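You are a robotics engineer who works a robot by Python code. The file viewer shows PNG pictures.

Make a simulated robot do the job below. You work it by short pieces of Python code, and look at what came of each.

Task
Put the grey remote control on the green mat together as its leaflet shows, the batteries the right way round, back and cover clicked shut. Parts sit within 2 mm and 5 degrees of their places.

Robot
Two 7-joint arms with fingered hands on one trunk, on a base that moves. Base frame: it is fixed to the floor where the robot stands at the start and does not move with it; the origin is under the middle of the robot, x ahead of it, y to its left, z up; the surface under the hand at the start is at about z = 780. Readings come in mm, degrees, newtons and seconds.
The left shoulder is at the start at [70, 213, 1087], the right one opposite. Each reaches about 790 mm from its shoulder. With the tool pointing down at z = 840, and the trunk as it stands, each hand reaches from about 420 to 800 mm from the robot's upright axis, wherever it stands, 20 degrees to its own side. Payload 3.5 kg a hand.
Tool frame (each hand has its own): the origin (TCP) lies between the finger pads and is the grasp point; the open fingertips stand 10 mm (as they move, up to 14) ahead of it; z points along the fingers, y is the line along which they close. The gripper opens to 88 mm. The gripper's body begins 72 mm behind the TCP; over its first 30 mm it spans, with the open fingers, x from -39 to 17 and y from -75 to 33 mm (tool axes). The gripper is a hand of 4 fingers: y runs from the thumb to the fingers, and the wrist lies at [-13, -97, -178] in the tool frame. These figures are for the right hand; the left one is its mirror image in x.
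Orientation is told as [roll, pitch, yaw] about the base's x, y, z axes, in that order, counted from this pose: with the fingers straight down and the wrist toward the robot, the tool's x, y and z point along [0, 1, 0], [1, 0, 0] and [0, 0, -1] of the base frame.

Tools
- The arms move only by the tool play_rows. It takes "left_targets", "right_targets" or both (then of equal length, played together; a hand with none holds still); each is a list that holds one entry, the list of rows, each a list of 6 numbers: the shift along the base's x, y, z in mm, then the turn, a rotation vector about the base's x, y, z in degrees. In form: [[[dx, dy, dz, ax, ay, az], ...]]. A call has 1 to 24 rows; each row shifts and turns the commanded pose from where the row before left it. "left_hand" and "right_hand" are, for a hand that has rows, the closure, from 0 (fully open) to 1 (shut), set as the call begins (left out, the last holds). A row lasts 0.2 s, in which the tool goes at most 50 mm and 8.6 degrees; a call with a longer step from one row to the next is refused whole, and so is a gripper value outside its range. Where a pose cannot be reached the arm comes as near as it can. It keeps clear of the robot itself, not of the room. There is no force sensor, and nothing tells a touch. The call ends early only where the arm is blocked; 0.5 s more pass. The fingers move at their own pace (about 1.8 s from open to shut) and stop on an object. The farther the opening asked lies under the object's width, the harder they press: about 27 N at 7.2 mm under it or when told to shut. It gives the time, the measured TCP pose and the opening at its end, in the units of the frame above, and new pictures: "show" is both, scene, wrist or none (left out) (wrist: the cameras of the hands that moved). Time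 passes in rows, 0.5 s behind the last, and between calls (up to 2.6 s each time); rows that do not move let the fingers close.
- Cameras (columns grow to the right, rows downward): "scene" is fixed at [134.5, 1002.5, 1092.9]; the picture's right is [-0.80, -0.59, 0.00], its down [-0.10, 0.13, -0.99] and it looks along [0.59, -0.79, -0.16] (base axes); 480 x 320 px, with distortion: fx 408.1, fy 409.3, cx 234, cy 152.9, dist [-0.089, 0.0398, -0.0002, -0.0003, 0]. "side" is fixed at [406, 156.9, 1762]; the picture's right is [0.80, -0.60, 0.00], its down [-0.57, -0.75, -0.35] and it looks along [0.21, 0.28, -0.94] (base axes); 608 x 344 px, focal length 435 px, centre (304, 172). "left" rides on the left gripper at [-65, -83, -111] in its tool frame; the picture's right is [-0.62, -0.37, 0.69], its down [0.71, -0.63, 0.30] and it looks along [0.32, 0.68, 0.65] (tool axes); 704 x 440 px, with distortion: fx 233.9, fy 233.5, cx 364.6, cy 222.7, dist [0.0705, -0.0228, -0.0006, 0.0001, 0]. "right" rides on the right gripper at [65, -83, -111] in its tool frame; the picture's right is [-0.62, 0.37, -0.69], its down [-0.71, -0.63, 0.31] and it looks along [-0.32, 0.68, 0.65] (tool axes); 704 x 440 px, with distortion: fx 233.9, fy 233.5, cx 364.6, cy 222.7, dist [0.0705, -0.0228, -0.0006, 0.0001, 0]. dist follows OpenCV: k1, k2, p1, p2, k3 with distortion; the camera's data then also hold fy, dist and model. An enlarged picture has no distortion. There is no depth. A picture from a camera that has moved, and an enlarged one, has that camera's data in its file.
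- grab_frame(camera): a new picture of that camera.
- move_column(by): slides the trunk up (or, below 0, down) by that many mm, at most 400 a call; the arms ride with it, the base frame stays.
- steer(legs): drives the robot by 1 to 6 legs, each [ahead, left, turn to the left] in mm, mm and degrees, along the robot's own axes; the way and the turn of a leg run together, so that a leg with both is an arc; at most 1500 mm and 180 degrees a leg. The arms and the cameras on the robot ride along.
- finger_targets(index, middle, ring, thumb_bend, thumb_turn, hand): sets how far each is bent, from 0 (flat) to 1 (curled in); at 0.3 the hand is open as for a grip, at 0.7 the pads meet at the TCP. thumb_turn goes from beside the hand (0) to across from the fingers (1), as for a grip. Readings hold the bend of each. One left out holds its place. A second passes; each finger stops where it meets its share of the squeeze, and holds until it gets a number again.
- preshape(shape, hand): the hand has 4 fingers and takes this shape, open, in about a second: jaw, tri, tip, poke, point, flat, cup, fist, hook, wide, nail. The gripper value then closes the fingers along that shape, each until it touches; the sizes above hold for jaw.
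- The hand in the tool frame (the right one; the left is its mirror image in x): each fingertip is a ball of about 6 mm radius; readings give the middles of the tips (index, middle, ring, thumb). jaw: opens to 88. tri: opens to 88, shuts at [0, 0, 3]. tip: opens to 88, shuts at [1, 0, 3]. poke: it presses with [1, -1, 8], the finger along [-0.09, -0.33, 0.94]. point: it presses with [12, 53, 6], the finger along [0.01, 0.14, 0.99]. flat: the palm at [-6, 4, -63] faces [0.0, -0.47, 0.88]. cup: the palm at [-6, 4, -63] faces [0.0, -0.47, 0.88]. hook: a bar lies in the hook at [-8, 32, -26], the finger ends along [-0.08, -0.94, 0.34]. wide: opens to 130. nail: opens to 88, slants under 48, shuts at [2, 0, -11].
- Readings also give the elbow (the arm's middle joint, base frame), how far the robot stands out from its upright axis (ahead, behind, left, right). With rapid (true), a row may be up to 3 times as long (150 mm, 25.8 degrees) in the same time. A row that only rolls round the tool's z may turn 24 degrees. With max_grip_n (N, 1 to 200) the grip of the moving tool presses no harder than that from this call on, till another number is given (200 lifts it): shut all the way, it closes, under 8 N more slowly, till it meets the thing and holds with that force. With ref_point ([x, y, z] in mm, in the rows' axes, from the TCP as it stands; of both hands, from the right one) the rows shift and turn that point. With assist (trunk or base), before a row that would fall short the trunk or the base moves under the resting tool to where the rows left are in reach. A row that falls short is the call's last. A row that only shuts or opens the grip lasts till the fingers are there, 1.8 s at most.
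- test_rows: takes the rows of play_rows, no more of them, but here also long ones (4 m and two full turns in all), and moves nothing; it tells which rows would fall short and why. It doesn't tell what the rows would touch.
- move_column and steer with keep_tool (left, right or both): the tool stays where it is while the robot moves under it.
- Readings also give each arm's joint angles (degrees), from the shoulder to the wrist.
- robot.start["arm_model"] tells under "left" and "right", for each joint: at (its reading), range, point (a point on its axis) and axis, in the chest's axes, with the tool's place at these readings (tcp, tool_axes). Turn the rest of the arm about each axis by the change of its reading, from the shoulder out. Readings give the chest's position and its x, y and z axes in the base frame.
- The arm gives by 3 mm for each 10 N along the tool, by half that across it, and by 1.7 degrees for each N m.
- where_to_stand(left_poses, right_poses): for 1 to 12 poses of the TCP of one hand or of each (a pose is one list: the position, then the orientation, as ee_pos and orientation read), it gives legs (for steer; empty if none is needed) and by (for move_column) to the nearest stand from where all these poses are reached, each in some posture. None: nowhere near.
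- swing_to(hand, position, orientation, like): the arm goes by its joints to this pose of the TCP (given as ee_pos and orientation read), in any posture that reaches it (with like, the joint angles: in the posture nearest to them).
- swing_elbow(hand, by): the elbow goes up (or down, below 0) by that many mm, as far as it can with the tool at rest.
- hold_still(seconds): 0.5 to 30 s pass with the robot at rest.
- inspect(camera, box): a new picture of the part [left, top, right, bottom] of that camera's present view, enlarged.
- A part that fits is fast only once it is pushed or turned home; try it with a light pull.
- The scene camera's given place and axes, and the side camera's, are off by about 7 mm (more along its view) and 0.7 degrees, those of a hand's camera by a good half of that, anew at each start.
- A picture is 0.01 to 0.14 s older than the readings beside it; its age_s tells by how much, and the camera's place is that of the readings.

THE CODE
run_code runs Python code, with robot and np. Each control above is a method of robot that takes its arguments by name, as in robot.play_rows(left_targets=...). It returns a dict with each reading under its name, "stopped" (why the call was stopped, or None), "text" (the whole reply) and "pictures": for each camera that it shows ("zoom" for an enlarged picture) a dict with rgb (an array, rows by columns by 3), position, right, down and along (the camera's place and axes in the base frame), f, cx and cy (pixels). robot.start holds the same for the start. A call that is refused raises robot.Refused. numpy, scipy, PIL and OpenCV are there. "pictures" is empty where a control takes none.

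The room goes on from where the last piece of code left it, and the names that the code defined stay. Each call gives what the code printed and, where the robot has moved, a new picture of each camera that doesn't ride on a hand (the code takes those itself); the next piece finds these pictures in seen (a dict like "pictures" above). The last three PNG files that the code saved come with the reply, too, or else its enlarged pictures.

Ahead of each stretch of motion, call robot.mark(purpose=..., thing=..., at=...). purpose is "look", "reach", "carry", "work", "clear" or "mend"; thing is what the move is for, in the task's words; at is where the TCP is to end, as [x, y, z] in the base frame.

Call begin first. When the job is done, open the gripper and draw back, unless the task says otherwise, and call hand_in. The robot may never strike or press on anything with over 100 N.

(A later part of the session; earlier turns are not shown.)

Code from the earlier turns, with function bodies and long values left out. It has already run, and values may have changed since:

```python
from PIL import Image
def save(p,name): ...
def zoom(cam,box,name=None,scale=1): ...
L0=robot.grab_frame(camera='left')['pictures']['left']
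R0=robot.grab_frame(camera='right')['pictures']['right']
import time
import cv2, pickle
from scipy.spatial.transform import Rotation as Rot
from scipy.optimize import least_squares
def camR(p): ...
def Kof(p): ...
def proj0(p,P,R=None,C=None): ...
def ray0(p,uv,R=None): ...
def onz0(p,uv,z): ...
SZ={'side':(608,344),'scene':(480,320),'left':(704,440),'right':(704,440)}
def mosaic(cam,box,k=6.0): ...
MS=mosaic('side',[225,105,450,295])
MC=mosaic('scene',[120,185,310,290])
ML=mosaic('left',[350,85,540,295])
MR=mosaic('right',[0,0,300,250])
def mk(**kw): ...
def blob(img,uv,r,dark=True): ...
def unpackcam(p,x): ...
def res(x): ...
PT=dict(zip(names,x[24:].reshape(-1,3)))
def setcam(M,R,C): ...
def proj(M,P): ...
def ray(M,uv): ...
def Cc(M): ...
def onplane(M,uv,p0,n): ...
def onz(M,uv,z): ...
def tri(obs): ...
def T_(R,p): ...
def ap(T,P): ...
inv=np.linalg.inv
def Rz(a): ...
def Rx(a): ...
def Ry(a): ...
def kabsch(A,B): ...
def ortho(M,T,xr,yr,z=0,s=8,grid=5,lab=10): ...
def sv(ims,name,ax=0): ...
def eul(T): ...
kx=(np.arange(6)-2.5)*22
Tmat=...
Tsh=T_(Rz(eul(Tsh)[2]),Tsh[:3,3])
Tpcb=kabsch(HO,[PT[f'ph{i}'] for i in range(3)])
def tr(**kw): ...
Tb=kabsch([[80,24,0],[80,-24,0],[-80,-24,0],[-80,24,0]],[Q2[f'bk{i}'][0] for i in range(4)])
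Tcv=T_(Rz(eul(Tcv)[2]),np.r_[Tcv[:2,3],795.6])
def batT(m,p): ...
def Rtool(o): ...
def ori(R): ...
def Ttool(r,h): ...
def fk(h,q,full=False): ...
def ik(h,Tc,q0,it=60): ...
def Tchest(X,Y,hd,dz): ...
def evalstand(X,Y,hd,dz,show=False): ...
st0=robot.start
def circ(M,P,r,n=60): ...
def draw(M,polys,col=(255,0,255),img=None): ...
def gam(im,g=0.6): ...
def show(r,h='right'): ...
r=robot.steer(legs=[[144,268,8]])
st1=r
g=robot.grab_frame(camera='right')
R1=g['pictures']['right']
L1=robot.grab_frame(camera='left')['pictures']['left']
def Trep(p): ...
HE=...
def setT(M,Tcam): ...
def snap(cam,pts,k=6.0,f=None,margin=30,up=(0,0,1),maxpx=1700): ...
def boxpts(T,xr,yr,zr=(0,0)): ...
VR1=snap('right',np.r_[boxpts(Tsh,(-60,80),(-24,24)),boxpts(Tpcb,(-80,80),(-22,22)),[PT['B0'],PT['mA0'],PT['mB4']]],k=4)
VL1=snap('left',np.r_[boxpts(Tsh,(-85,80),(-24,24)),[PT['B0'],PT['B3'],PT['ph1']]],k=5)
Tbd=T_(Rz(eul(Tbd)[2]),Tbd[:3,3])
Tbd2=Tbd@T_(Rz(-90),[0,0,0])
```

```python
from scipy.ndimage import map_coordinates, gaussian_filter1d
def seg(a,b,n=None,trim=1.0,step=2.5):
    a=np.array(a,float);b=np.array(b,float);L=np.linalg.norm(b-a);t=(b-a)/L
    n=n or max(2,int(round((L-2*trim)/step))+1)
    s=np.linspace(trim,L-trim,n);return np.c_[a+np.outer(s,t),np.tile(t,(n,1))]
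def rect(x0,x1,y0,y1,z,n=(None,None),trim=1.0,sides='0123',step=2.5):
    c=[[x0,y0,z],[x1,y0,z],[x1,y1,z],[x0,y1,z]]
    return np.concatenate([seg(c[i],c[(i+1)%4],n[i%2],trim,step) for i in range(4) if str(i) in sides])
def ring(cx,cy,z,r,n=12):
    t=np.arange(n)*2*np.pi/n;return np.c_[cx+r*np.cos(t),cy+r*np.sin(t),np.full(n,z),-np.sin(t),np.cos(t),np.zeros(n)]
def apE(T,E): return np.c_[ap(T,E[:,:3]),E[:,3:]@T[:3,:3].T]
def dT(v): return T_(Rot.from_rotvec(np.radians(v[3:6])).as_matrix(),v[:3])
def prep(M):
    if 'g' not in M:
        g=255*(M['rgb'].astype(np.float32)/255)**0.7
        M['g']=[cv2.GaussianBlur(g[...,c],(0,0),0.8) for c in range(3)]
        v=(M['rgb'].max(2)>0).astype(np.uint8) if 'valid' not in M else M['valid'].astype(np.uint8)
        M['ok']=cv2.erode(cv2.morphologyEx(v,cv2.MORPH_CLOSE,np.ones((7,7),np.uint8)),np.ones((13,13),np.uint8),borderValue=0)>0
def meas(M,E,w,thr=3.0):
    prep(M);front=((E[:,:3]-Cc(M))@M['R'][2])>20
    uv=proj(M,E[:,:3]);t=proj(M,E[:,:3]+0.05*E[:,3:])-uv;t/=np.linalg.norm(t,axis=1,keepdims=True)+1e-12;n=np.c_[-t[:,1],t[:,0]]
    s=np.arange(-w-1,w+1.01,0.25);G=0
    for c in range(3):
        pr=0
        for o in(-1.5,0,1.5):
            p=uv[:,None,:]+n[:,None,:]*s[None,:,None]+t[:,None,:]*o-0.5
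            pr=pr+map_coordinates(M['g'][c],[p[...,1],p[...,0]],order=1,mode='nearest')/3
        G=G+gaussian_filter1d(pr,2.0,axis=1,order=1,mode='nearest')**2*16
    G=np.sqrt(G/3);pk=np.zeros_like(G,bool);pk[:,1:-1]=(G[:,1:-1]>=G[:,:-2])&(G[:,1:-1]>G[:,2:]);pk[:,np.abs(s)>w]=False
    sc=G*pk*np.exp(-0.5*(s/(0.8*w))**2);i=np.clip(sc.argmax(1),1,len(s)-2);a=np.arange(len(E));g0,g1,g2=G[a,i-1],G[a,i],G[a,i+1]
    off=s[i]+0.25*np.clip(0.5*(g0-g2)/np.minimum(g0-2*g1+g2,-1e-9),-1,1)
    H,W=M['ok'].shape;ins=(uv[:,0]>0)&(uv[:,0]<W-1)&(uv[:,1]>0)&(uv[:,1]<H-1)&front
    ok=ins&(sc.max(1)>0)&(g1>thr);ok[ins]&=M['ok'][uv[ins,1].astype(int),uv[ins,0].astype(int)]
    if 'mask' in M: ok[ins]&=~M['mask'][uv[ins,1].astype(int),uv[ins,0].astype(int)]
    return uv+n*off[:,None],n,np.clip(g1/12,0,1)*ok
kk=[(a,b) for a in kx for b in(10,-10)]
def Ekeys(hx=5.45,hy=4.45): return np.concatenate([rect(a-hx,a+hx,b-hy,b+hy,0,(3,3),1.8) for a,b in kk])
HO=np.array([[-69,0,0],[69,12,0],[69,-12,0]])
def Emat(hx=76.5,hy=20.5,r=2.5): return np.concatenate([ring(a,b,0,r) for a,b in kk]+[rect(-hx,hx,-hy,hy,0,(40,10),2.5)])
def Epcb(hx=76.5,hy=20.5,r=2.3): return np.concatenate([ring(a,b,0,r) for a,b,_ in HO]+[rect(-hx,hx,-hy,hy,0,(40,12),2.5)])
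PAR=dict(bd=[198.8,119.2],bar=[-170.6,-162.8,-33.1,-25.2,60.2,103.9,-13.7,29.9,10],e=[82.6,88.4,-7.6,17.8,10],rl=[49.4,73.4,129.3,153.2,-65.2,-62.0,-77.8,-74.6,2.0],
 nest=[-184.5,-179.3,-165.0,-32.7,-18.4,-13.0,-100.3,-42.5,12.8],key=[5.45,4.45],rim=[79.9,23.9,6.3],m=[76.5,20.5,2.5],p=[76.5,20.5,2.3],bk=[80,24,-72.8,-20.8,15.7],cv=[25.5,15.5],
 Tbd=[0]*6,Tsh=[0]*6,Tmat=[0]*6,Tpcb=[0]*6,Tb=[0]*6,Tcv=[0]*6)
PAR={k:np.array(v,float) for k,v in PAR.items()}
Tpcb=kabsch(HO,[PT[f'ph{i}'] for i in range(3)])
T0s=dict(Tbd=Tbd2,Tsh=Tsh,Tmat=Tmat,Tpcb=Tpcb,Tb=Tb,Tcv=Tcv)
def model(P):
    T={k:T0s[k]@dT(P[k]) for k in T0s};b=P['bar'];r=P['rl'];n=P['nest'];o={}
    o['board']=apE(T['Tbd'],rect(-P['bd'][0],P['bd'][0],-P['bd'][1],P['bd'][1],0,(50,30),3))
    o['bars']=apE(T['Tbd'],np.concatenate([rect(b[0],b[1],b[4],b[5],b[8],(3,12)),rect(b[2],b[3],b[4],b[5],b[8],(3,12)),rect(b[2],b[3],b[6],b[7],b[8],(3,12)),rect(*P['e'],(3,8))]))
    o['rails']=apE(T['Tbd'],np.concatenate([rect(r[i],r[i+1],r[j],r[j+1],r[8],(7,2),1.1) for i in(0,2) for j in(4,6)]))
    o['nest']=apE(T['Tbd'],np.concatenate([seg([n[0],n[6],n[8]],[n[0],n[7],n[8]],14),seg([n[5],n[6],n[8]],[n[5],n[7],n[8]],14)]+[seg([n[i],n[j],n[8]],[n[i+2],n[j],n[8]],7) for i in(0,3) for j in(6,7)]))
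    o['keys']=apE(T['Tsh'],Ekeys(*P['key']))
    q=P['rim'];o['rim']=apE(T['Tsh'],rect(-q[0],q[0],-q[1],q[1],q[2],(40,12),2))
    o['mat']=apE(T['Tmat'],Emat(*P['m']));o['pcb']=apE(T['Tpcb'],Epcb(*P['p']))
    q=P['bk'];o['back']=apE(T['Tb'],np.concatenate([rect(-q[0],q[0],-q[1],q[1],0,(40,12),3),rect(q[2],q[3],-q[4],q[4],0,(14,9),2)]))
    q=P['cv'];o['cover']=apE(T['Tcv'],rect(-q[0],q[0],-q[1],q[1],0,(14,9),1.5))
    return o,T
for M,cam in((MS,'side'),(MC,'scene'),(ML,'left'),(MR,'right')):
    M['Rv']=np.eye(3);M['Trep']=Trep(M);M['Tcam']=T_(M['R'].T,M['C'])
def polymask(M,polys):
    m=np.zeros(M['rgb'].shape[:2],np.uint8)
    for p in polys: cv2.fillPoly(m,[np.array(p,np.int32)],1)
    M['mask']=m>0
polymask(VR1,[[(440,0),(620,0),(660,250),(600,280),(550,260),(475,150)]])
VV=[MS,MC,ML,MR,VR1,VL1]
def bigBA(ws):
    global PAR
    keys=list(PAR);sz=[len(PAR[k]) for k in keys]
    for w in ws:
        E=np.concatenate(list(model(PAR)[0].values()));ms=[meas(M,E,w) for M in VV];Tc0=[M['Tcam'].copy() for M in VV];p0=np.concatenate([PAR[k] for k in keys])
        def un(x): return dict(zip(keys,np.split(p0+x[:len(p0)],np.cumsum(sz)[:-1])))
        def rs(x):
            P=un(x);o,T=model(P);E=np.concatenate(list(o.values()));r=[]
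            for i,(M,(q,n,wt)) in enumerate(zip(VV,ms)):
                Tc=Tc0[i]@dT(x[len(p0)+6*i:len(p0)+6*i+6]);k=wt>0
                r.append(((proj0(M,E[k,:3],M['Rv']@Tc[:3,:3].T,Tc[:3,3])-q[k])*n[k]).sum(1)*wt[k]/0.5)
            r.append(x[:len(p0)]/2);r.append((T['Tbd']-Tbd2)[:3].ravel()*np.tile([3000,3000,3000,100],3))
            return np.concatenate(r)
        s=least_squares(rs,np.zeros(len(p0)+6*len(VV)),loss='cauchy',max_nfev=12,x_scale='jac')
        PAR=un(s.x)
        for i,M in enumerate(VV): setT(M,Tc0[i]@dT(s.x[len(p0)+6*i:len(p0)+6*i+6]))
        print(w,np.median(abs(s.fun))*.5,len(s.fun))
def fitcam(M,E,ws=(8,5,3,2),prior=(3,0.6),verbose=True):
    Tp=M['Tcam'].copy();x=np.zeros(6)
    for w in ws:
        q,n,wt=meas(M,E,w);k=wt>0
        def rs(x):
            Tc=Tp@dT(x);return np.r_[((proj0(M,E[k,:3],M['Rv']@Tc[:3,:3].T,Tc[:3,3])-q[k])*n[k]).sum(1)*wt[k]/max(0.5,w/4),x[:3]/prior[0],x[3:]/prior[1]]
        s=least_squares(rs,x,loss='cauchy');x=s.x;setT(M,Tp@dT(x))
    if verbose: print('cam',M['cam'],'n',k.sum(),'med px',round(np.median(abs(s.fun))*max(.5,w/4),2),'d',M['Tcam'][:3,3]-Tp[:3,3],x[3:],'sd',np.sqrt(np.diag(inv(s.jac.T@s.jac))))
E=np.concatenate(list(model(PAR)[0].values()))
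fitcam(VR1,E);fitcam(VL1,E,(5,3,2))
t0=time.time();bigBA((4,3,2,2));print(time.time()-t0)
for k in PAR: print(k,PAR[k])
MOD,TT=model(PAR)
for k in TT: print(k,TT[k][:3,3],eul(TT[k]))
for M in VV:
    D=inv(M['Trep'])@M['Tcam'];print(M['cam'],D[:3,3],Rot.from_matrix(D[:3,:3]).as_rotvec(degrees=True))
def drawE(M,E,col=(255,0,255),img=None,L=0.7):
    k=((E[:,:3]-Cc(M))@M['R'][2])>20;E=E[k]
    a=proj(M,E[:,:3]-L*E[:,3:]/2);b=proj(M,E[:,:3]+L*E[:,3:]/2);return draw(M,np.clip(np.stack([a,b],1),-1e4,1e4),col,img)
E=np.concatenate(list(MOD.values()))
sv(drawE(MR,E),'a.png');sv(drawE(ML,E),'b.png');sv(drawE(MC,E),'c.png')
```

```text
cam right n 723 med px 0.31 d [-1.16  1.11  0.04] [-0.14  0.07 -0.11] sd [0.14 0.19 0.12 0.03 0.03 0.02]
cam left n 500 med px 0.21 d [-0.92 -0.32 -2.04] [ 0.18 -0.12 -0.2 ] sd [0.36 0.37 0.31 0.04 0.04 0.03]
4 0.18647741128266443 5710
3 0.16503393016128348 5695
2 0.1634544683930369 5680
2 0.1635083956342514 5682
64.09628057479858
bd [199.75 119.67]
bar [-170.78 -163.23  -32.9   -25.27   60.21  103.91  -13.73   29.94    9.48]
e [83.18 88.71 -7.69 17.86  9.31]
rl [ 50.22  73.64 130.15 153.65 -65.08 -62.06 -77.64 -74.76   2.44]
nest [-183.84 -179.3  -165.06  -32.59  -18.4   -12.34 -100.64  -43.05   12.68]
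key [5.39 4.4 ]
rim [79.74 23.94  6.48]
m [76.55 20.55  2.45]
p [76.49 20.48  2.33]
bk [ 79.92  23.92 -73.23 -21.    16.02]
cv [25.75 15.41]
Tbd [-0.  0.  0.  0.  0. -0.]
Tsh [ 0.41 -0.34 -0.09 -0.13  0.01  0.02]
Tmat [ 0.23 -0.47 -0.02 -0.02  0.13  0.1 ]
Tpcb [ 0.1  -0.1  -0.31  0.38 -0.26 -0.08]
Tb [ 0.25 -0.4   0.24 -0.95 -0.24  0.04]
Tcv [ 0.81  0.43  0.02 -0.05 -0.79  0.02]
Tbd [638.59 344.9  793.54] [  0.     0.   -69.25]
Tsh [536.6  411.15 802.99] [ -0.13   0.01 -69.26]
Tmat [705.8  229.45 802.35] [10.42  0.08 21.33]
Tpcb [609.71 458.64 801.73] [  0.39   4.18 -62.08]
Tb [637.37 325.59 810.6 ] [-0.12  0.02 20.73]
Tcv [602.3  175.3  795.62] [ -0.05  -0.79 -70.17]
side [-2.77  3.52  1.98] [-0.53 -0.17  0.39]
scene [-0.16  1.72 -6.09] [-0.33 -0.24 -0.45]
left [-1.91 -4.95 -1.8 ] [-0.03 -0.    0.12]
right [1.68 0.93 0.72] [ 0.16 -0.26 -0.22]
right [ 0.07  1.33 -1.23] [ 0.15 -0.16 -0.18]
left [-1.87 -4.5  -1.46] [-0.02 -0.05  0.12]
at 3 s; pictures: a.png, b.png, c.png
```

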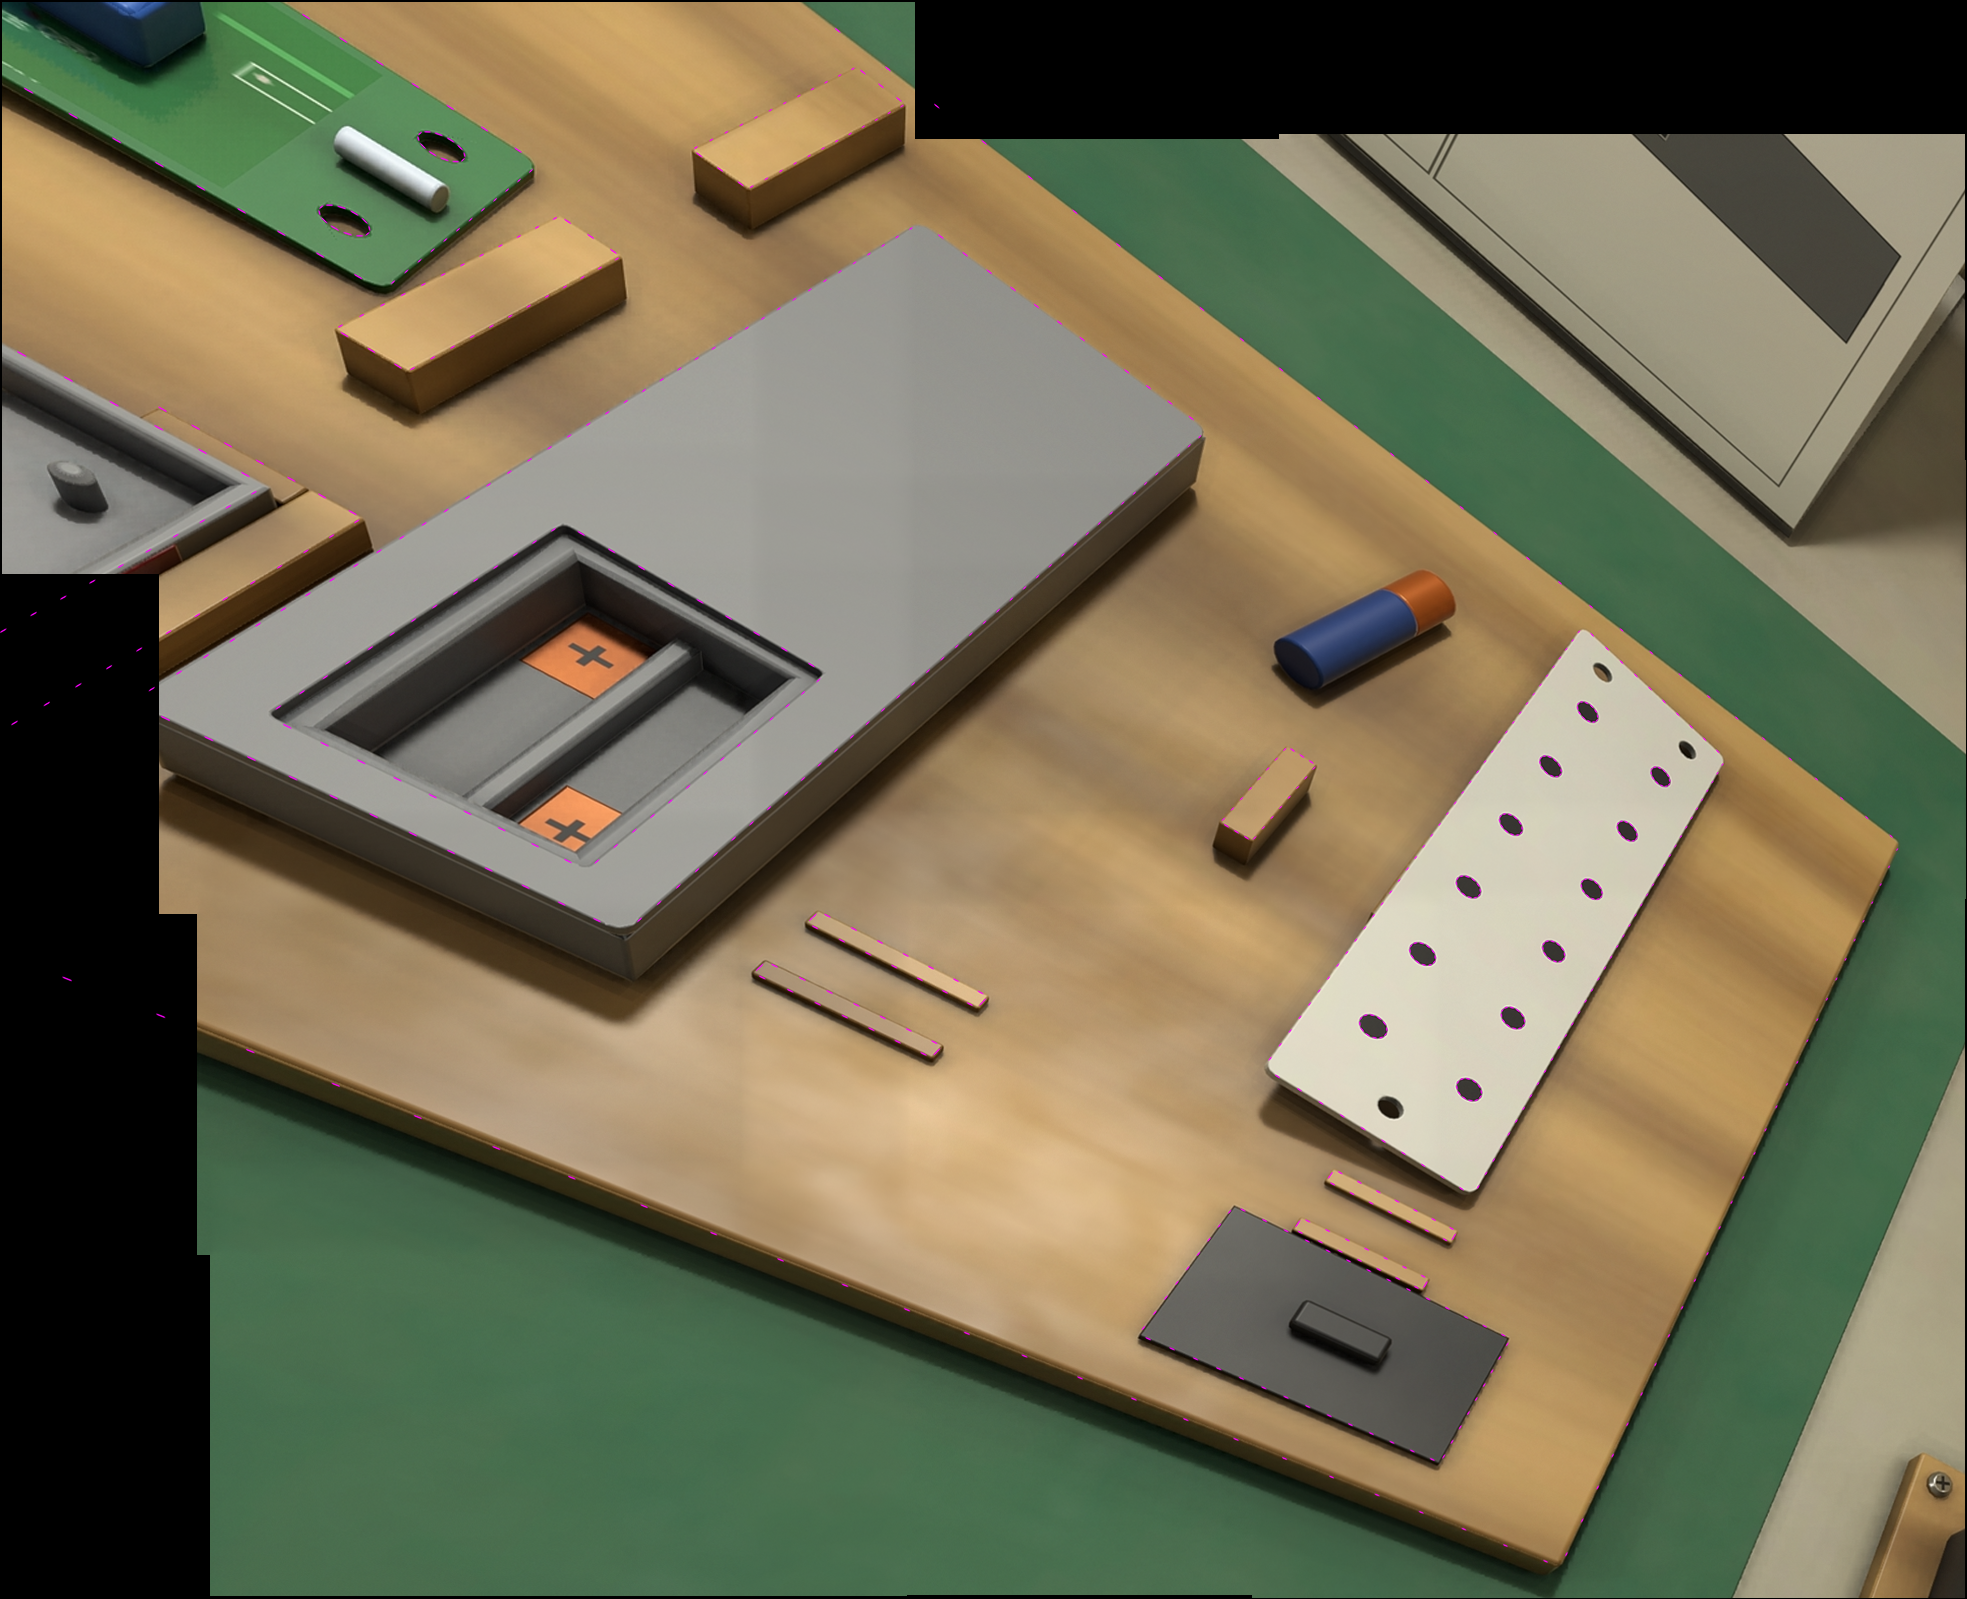

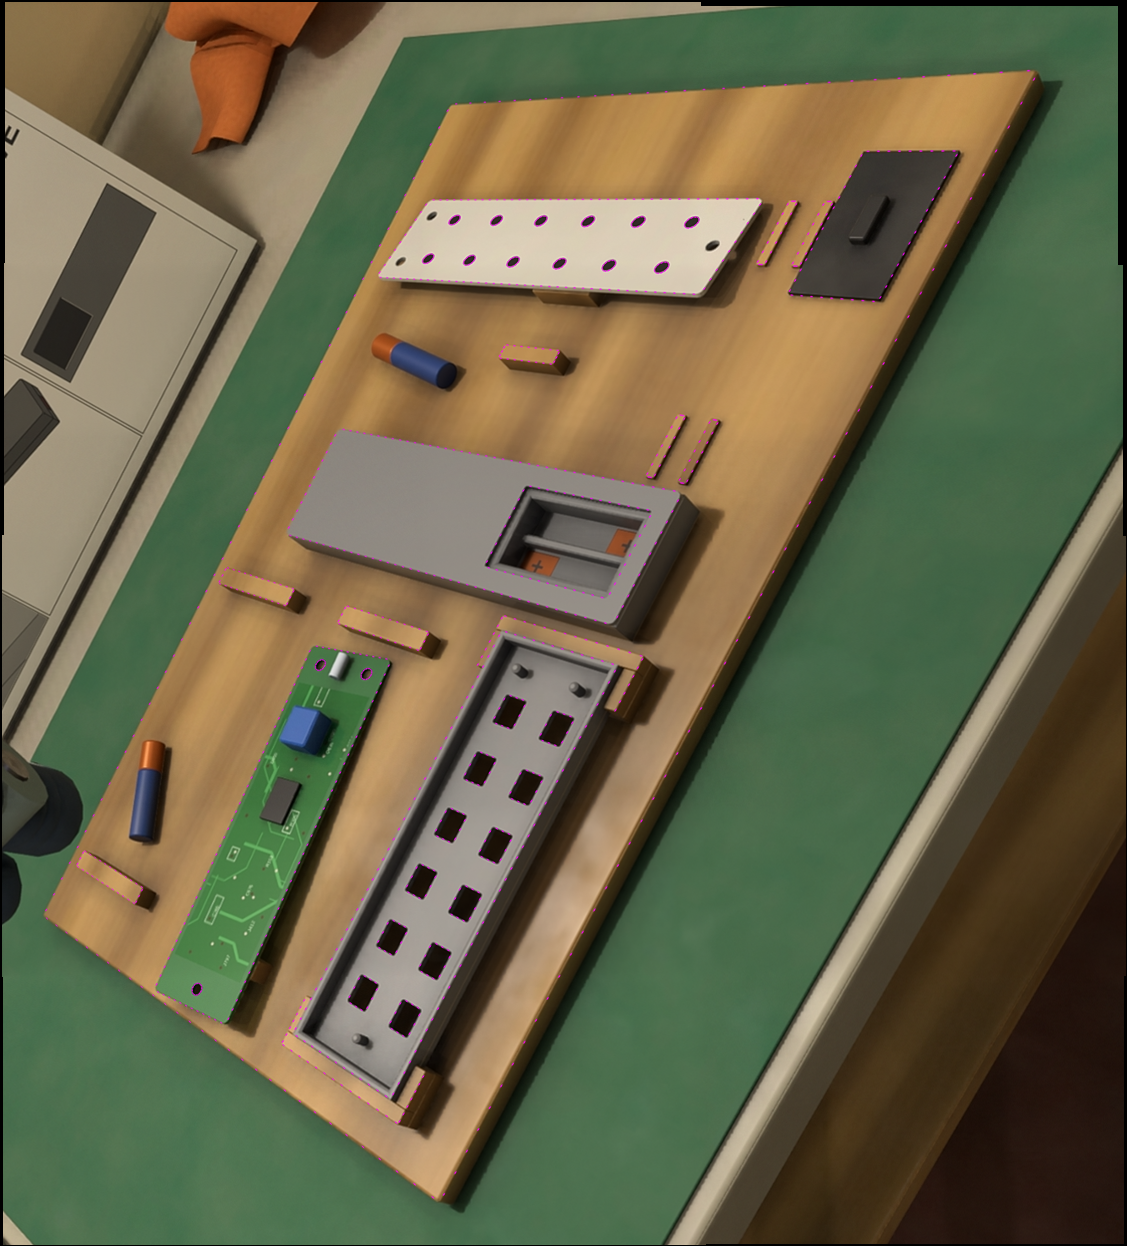

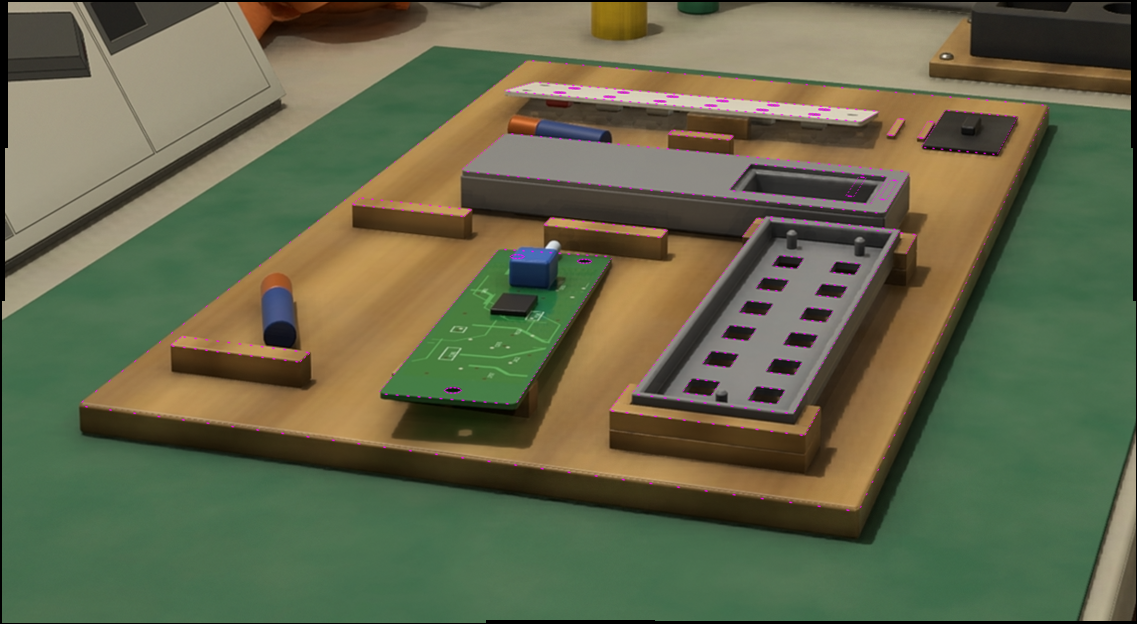

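```python
Tsh,Tmat,Tpcb,Tb,Tcv=[TT[k] for k in('Tsh','Tmat','Tpcb','Tb','Tcv')]; Tsh=T_(Rz(eul(Tsh)[2]),Tsh[:3,3]); ZB=793.3
def avgT(Ts): return T_(Rot.from_matrix([T[:3,:3] for T in Ts]).mean().as_matrix(),np.mean([T[:3,3] for T in Ts],0))
HE['side']=inv(MS['Trep'])@MS['Tcam'];HE['scene']=inv(MC['Trep'])@MC['Tcam']
HE['right']=avgT([inv(M['Trep'])@M['Tcam'] for M in(MR,VR1)]);HE['left']=avgT([inv(M['Trep'])@M['Tcam'] for M in(ML,VL1)])
NOM={'right':avgT([inv(Ttool(s,'right'))@Trep(p) for s,p in((st0,R0),(st1,R1))]),'left':avgT([inv(Ttool(s,'left'))@Trep(p) for s,p in((st0,L0),(st1,L1))])}
NOM['right'][:3,3]=[65,-83,-111];NOM['left'][:3,3]=[-65,-83,-111]
CIT={h:NOM[h]@HE[h] for h in NOM}
EST={'right':VR1['Tcam']@inv(CIT['right']),'left':VL1['Tcam']@inv(CIT['left'])}
for h in EST: print(h,EST[h][:3,3],ori(EST[h][:3,:3]))
def ease(n,a=0.3):
    t=(np.arange(n)+.5)/n; v=np.minimum(1,np.minimum(t,1-t)/a); v=np.sin(v*np.pi/2); s=np.r_[0,np.cumsum(v)]; return s/s[-1]
def path(T0,T1,n,via=(),rot=(0,1),a=0.3,rv=None):
    s=ease(n,a) if n>2 else np.linspace(0,1,n+1)
    cp=np.array([T0[:3,3]]+[np.array(v,float) for v in via]+[T1[:3,3]]);from math import comb
    m=len(cp)-1;P=sum(comb(m,i)*np.outer(s**i*(1-s)**(m-i),cp[i]) for i in range(m+1))
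    rv=Rot.from_matrix(T1[:3,:3]@T0[:3,:3].T).as_rotvec(degrees=True) if rv is None else rv
    u=np.clip((s-rot[0])/(rot[1]-rot[0]),0,1)
    rows=np.c_[np.diff(P,axis=0),np.outer(np.diff(u),rv)]
    assert np.linalg.norm(rows[:,:3],axis=1).max()<49.9 and np.linalg.norm(rows[:,3:],axis=1).max()<8.55,(np.linalg.norm(rows[:,:3],axis=1).max(),np.linalg.norm(rows[:,3:],axis=1).max())
    return rows
def applyrows(T,rows):
    T=T.copy()
    for r in rows: T=T_(Rot.from_rotvec(r[3:],degrees=True).as_matrix()@T[:3,:3],T[:3,3]+r[:3])
    return T
def play(h,rows,hand=None,**kw):
    a={h+'_targets':[np.round(np.array(rows,float),3).tolist()]}
    if hand is not None: a[h+'_hand']=float(hand)
    r=robot.play_rows(**a,**kw); EST[h]=applyrows(EST[h],np.array(rows,float)); show(r,h); print(' est',EST[h][:3,3],ori(EST[h][:3,:3]))
    if r.get('stopped'): print(r['text'][:600])
    return r
def test(h,rows): print(robot.test_rows(**{h+'_targets':[np.round(rows,3).tolist()]})['text'])
def up(T,d): T=T.copy();T[2,3]+=d;return T
# tool relative to a part: tool y = part +y, tool z = part -z, tool x = part -x
RPT=np.array([[-1,0,0],[0,1,0],[0,0,-1.]])
Gmat=Tmat@T_(Rx(-1.0)@RPT,[3,0,1.5+7.5]); print(Gmat[:3,3],ori(Gmat[:3,:3]))
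Hmat=Gmat@T_(np.eye(3),[0,0,-25])
rows=path(EST['right'],Hmat,18,via=[[705,300,960],Hmat[:3,3]+[0,0,60]],rot=(0,0.92))
test('right',rows)
Pmat=Tsh@T_(RPT,[3,0,20])
test('right',np.r_[path(EST['right'],Gmat,18)])
print(robot.where_to_stand(right_poses=[list(T[:3,3])+list(ori(T[:3,:3])) for T in(Gmat,Pmat,up(Pmat,60))])['text'])
```

```text
right [668.31 419.81 995.26] [-0.08  0.04  7.99]
left [ 413.3   708.37 1095.12] [-0.12  0.1   8.09]
[709.2  229.02 811.19] [  0.08  -9.42 111.32]
every row is in reach
right fingertips at the last pose, as now bent (base frame): [[688.0, 267.0, 842.0], [700.0, 273.0, 842.0], [714.0, 278.0, 844.0], [728.0, 177.0, 827.0]]
every row is in reach
right fingertips at the last pose, as now bent (base frame): [[686.0, 271.0, 817.0], [699.0, 277.0, 817.0], [712.0, 281.0, 819.0], [726.0, 181.0, 802.0]]
legs: [[75.0, 0.0, 0.0]]
by: -100.0
at 3 s; pictures: scene, side
```

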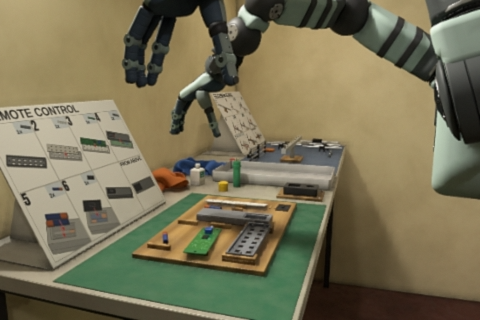

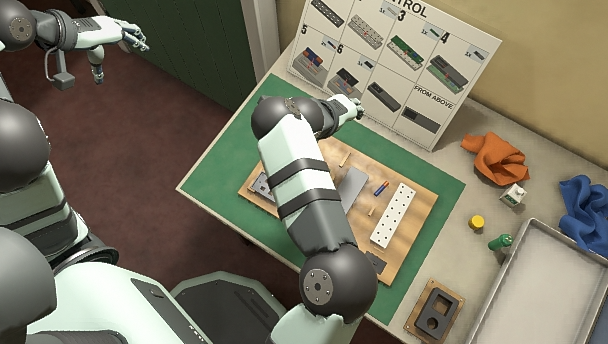

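```python
def longrows(T0,Ts):
    out=[]
    for T in Ts:
        out.append(np.r_[T[:3,3]-T0[:3,3],Rot.from_matrix(T[:3,:3]@T0[:3,:3].T).as_rotvec(degrees=True)]);T0=T
    return np.array(out)
def TP(p): return T_(Rtool(p[3:]),p[:3])
seq=[Hmat,Gmat,up(Gmat,50),up(Pmat,40),Pmat,up(Pmat,40),TP([628,424,815,0,0,28]),TP([637,326,860,0,0,111]),TP([637,326,810,0,0,111])]
test('right',longrows(EST['right'],seq))
seq=[TP([677,495,850,0,0,48]),TP([677,495,805,0,0,48]),TP([526,457,870,0,0,21]),TP([526,457,835,0,0,21]),TP([602,176,860,0,0,20]),TP([602,176,805,0,0,20]),TP([520,455,860,0,0,21]),TP([520,455,830,0,0,21])]
test('right',longrows(EST['right'],seq))
seq=[TP([500,520,950,0,0,-30]),TP([725,293,850,0,0,-82]),TP([725,293,805,0,0,-82]),TP([514,453,870,0,0,21]),TP([514,453,835,0,0,21])]
test('left',longrows(EST['left'],seq))
for T in(Gmat,Pmat,up(Pmat,60)): print(robot.where_to_stand(right_poses=[list(T[:3,3])+list(ori(T[:3,:3]))])['text'])
```

```text
every row is in reach
right fingertips at the last pose, as now bent (base frame): [[614.0, 368.0, 808.0], [627.0, 374.0, 807.0], [640.0, 379.0, 810.0], [654.0, 277.0, 809.0]]
every row is in reach
right fingertips at the last pose, as now bent (base frame): [[564.0, 475.0, 828.0], [569.0, 462.0, 827.0], [574.0, 449.0, 830.0], [473.0, 435.0, 829.0]]
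left hand would fall short: row 2, 3, 4, 5 (row 2: the arm would meet the robot's body; short by 187.0 mm and 29.0 degrees; another posture of the arm reaches the last pose; with assist the robot looks for a place from which the rows are in reach)
left fingertips at the last pose, as now bent (base frame): [[561.0, 466.0, 834.0], [557.0, 480.0, 833.0], [552.0, 493.0, 836.0], [467.0, 436.0, 835.0]]
legs: [[75.0, 0.0, 0.0]]
by: -100.0
legs: []
by: 0.0
legs: []
by: 0.0
at 3 s; pictures: scene, side
```

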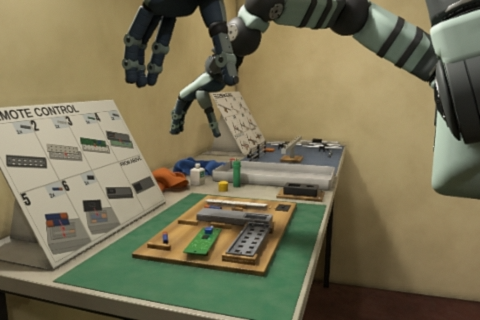

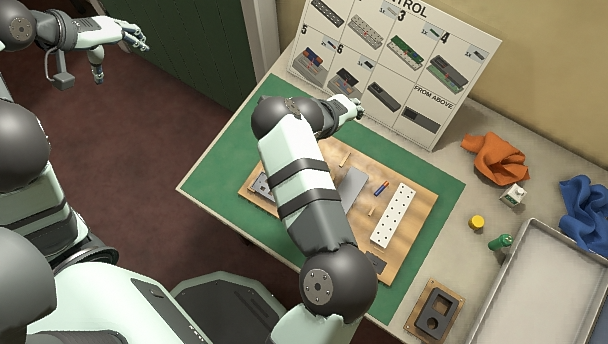

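```python
Tch=T_(np.array(last['chest axes']).T,last['chest position'])
def chk(h,T,Tc=None,q0=None):
    Tc=Tch if Tc is None else Tc
    q,e,m,el=ik(h,inv(Tc)@T,q0 if q0 is not None else ([90,10,40,70,20,0,-50]),60); return q.round(),round(e,1),round(m)
for dx,dy,dz in((0,0,0),(0,0,-40),(0,0,-80),(30,0,0),(30,0,-40),(40,-10,-30)):
    Tc=T_(Tch[:3,:3],Tch[:3,3]+[dx,dy,dz]); print(dx,dy,dz)
    for h,T in(('right',Gmat),('right',Pmat),('right',TP([526,457,870,0,0,21])),('right',TP([602,176,860,0,0,20])),('right',TP([677,495,805,0,0,48])),('left',TP([725,293,805,0,0,-82])),('left',TP([514,453,860,0,0,21]))): print('   ',h,*chk(h,T,Tc))
for z in(250,350): print(onz(seen['side'],[[235,273],[205,273],[272,295]],z)@Rz(20.75))
```

```text
0 0 0
    right [ 96.  19.  30.  47. -27. -68. -89.] 0.0 42
    right [114.  -9.  62. 108.  61.  22.  13.] 0.0 14
    right [121. -15.  68. 101.  63.  12.  14.] 0.0 8
    right [123.  44.  51. 129.  49.  25. -25.] 0.0 15
    right [ 93.  -9.  70.  56.  42.   4. -60.] 0.0 14
    left [ 94.  -8.  38.  36.   1. -53. -82.] 0.0 15
    left [134.   7.  45. 137.  59.  20.  41.] 0.0 7
0 0 -40
    right [102.  20.  30.  52. -25. -69. -88.] 0.0 43
    right [122.  -8.  64. 110.  61.  16.  14.] 0.0 15
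    right [128. -14.  70. 101.  62.   6.  14.] 0.0 9
    right [129.  45.  54. 130.  54.  18. -23.] 0.0 14
    right [ 99.  -9.  69.  59.  43.   0. -56.] 0.0 14
    left [100.  -6.  40.  41.   3. -53. -81.] 0.0 17
    left [140.  12.  50. 138.  61.  13.  38.] 0.0 6
0 0 -80
    right [107.  21.  32.  55. -23. -71. -87.] 0.0 44
    right [128.  -6.  66. 111.  60.  10.  14.] 0.0 17
    right [134. -12.  72. 101.  62.  -0.  12.] 0.0 11
    right [134.  45.  58. 129.  58.  11. -21.] 0.0 15
    right [105.  -9.  68.  60.  45.  -4. -53.] 0.0 14
    left [105.  -5.  41.  43.   4. -55. -80.] 0.0 18
    left [145.  17.  54. 137.  63.   5.  34.] 0.0 7
30 0 0
    right [104.  21.  24.  63. -27. -59. -91.] 0.0 44
    right [116. -12.  63. 113.  64.  23.  22.] 0.0 11
    right [123. -18.  70. 105.  65.  12.  21.] 0.0 5
    right [126.  43.  50. 136.  51.  27. -18.] 0.0 8
    right [ 94.  -7.  71.  66.  43.  10. -56.] 0.0 16
    left [100.  -1.  43.  55.   8. -42. -87.] 0.0 22
    left [136.   4.  46. 144.  60.  21.  50.] 0.0 0
30 0 -40
    right [109.  22.  26.  67. -24. -61. -91.] 0.0 45
    right [124. -11.  66. 115.  62.  16.  22.] 0.0 12
    right [131. -16.  72. 106.  64.   5.  20.] 0.0 7
    right [132.  45.  54. 137.  56.  20. -16.] 0.0 7
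    right [101.  -6.  71.  68.  45.   6. -51.] 0.0 17
    left [105.  -0.  45.  58.   9. -44. -86.] 0.0 23
    left [143.  10.  51. 144.  62.  13.  46.] 6.9 0
40 -10 -30
    right [110.  22.  25.  70. -23. -58. -92.] 0.0 45
    right [123. -14.  66. 114.  64.  17.  24.] 0.0 9
    right [129. -19.  72. 104.  65.   6.  22.] 0.0 4
    right [131.  41.  52. 139.  55.  22. -12.] 0.0 5
    right [ 99.  -8.  72.  68.  46.   8. -52.] 0.0 15
    left [105.   2.  45.  63.   9. -41. -87.] 0.0 25
    left [142.  10.  49. 144.  61.  16.  47.] 31.1 0
[[473.78 305.23 250.  ]
 [419.28 391.88 250.  ]
 [480.63 158.22 250.  ]]
[[471.23 285.23 350.  ]
 [420.34 366.15 350.  ]
 [477.62 147.94 350.  ]]
at 3 s; pictures: none, as the robot has not moved
```

```python
robot.mark(purpose='reach',thing='key mat of the remote control',at=Gmat[:3,3].round().tolist())
r=robot.preshape(shape='tri',hand='right'); show(r)
rows=path(EST['right'],Hmat,18,via=[[705,300,960],Hmat[:3,3]+[0,0,60]],rot=(0,0.92))
r=play('right',rows,hand=0.39)
st2=r
V2=snap('right',np.r_[boxpts(Tmat,(-85,85),(-45,55)),ap(EST['right'],r['right_fingertips'])],k=5)
E=np.concatenate(list(MOD.values()))
sv(drawE(V2,E),'a.png')
```

```text
stopped None t 3.6 right [669.2, 418.4, 995.2] [0.0, 0.0, 8.0] open 86.3 bend [0.31, 0.3, 0.93, 0.3, 0.97] 
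 tips [[6.6, 48.4, 2.1], [-6.5, 50.0, 3.6], [-21.4, -5.8, -43.7], [-0.5, -50.1, 1.1]] 
 q [122.6, -7.1, 73.9, 70.1, 74.0, -1.0, -12.0] chest [128.0, 277.5, 1086.4]
stopped None t 8.2 right [709.5, 223.1, 836.9] [0.0, -9.6, 111.2] open 53.5 bend [0.45, 0.46, 0.95, 0.46, 0.99] 
 tips [[6.6, 32.4, 3.7], [-6.8, 31.9, 2.7], [-20.9, -5.6, -45.7], [0.1, -33.4, 3.3]] 
 q [101.0, 23.3, 45.1, 55.0, 12.2, -67.9, -118.0] chest [129.3, 276.5, 1085.3]
 est [710.72 225.22 835.86] [  0.08  -9.42 111.32]
at 8 s; pictures: scene, side, a.png
```

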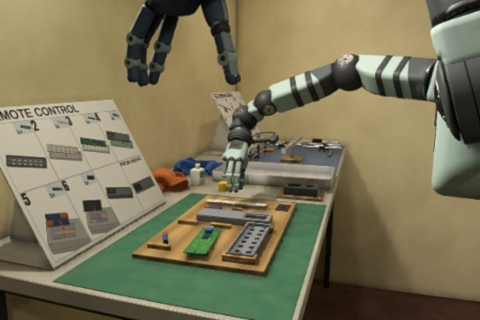

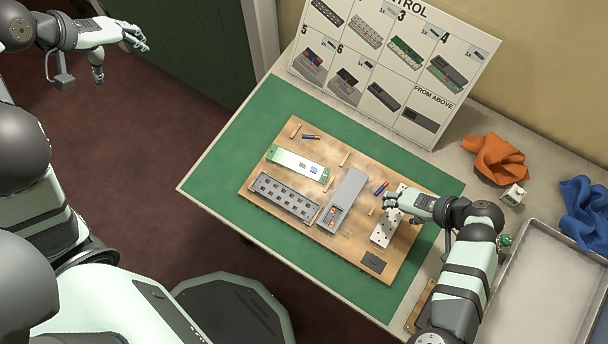

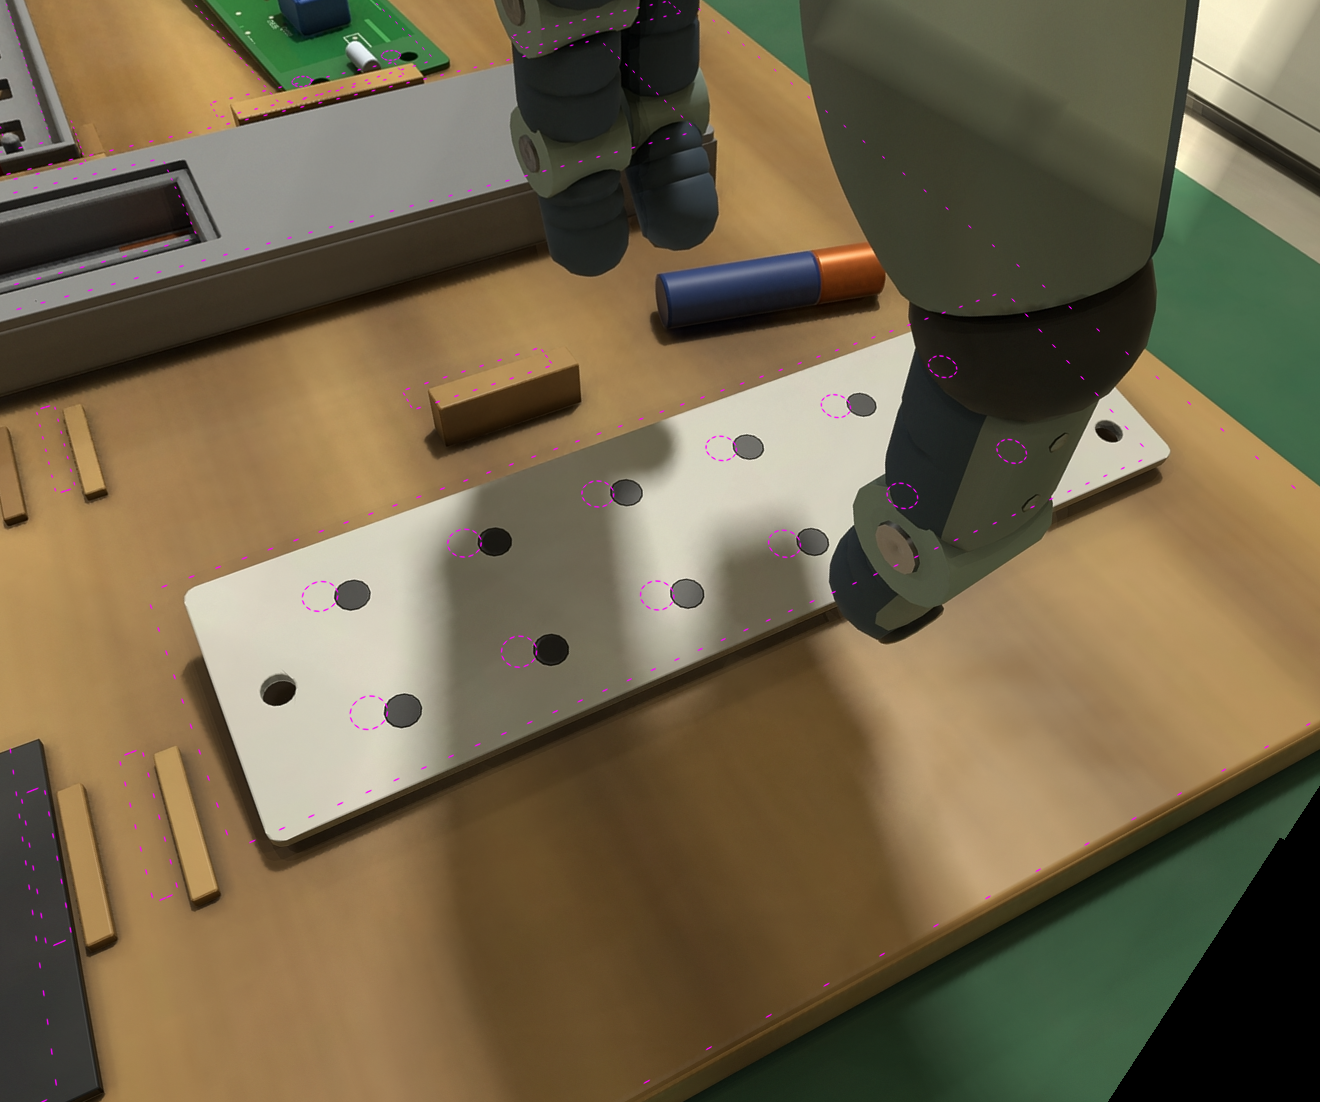

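```python
def pnp(M,P,uv,prior=(5,0.5)):
    Tp=M['Tcam'].copy();P=np.array(P,float);uv=np.array(uv,float)
    def rs(x):
        Tc=Tp@dT(x);return np.r_[(proj0(M,P,M['Rv']@Tc[:3,:3].T,Tc[:3,3])-uv).ravel()/1.5,x[:3]/prior[0],x[3:]/prior[1]]
    s=least_squares(rs,np.zeros(6));setT(M,Tp@dT(s.x));print('pnp',M['Tcam'][:3,3]-Tp[:3,3],s.x[3:],abs(s.fun).max()*1.5)
pnp(V2,ap(Tmat,[[-55,10,0],[-55,-10,0],[33,10,0],[11,-10,0],[69,-12,0]]),[(352,594),(402,710),(861,404),(812,541),(1108,431)])
polymask(V2,[[(495,0),(720,0),(725,250),(560,285),(505,150)],[(790,0),(1205,0),(1160,350),(1060,540),(900,650),(820,590),(880,400),(895,300),(820,170)]])
fitcam(V2,E,(5,3,2))
D=inv(V2['Trep'])@V2['Tcam'];print(D[:3,3],Rot.from_matrix(D[:3,:3]).as_rotvec(degrees=True), 'rep in tool',ap(inv(Ttool(st2,'right')),V2['Trep'][:3,3]))
Te=V2['Tcam']@inv(CIT['right']);print(Te[:3,3],ori(Te[:3,:3]))
tips=ap(Te,np.array(st2['right_fingertips'])[[0,1,3]])
C2=snap('scene',np.r_[boxpts(Tmat,(-45,45),(-45,45),(-10,55))],f=5000);S2=snap('side',np.r_[boxpts(Tmat,(-45,45),(-55,55),(-10,55))],f=5000)
sv(draw(V2,[circ(V2,t,6) for t in tips],img=gam(V2['rgb'])),'a.png')
sv([draw(M,[circ(M,t,6) for t in tips],img=drawE(M,MOD['mat'],(0,255,255),gam(M['rgb']))) for M in(C2,S2)],'b.png',1)
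```

```text
pnp [-4.23 -0.2   0.51] [-0.01 -0.05  0.09] 1.1546422320060388
cam right n 487 med px 0.43 d [-0.17 -0.08 -0.13] [0.03 0.08 0.02] sd [0.07 0.05 0.03 0.01 0.02 0.01]
[-1.11 -2.79 -0.78] [ 0.17 -0.18 -0.09] rep in tool [[  64.1   -82.11 -110.85]]
[705.37 224.12 837.38] [  0.09  -9.71 111.2 ]
at 8 s; pictures: a.png, b.png
```

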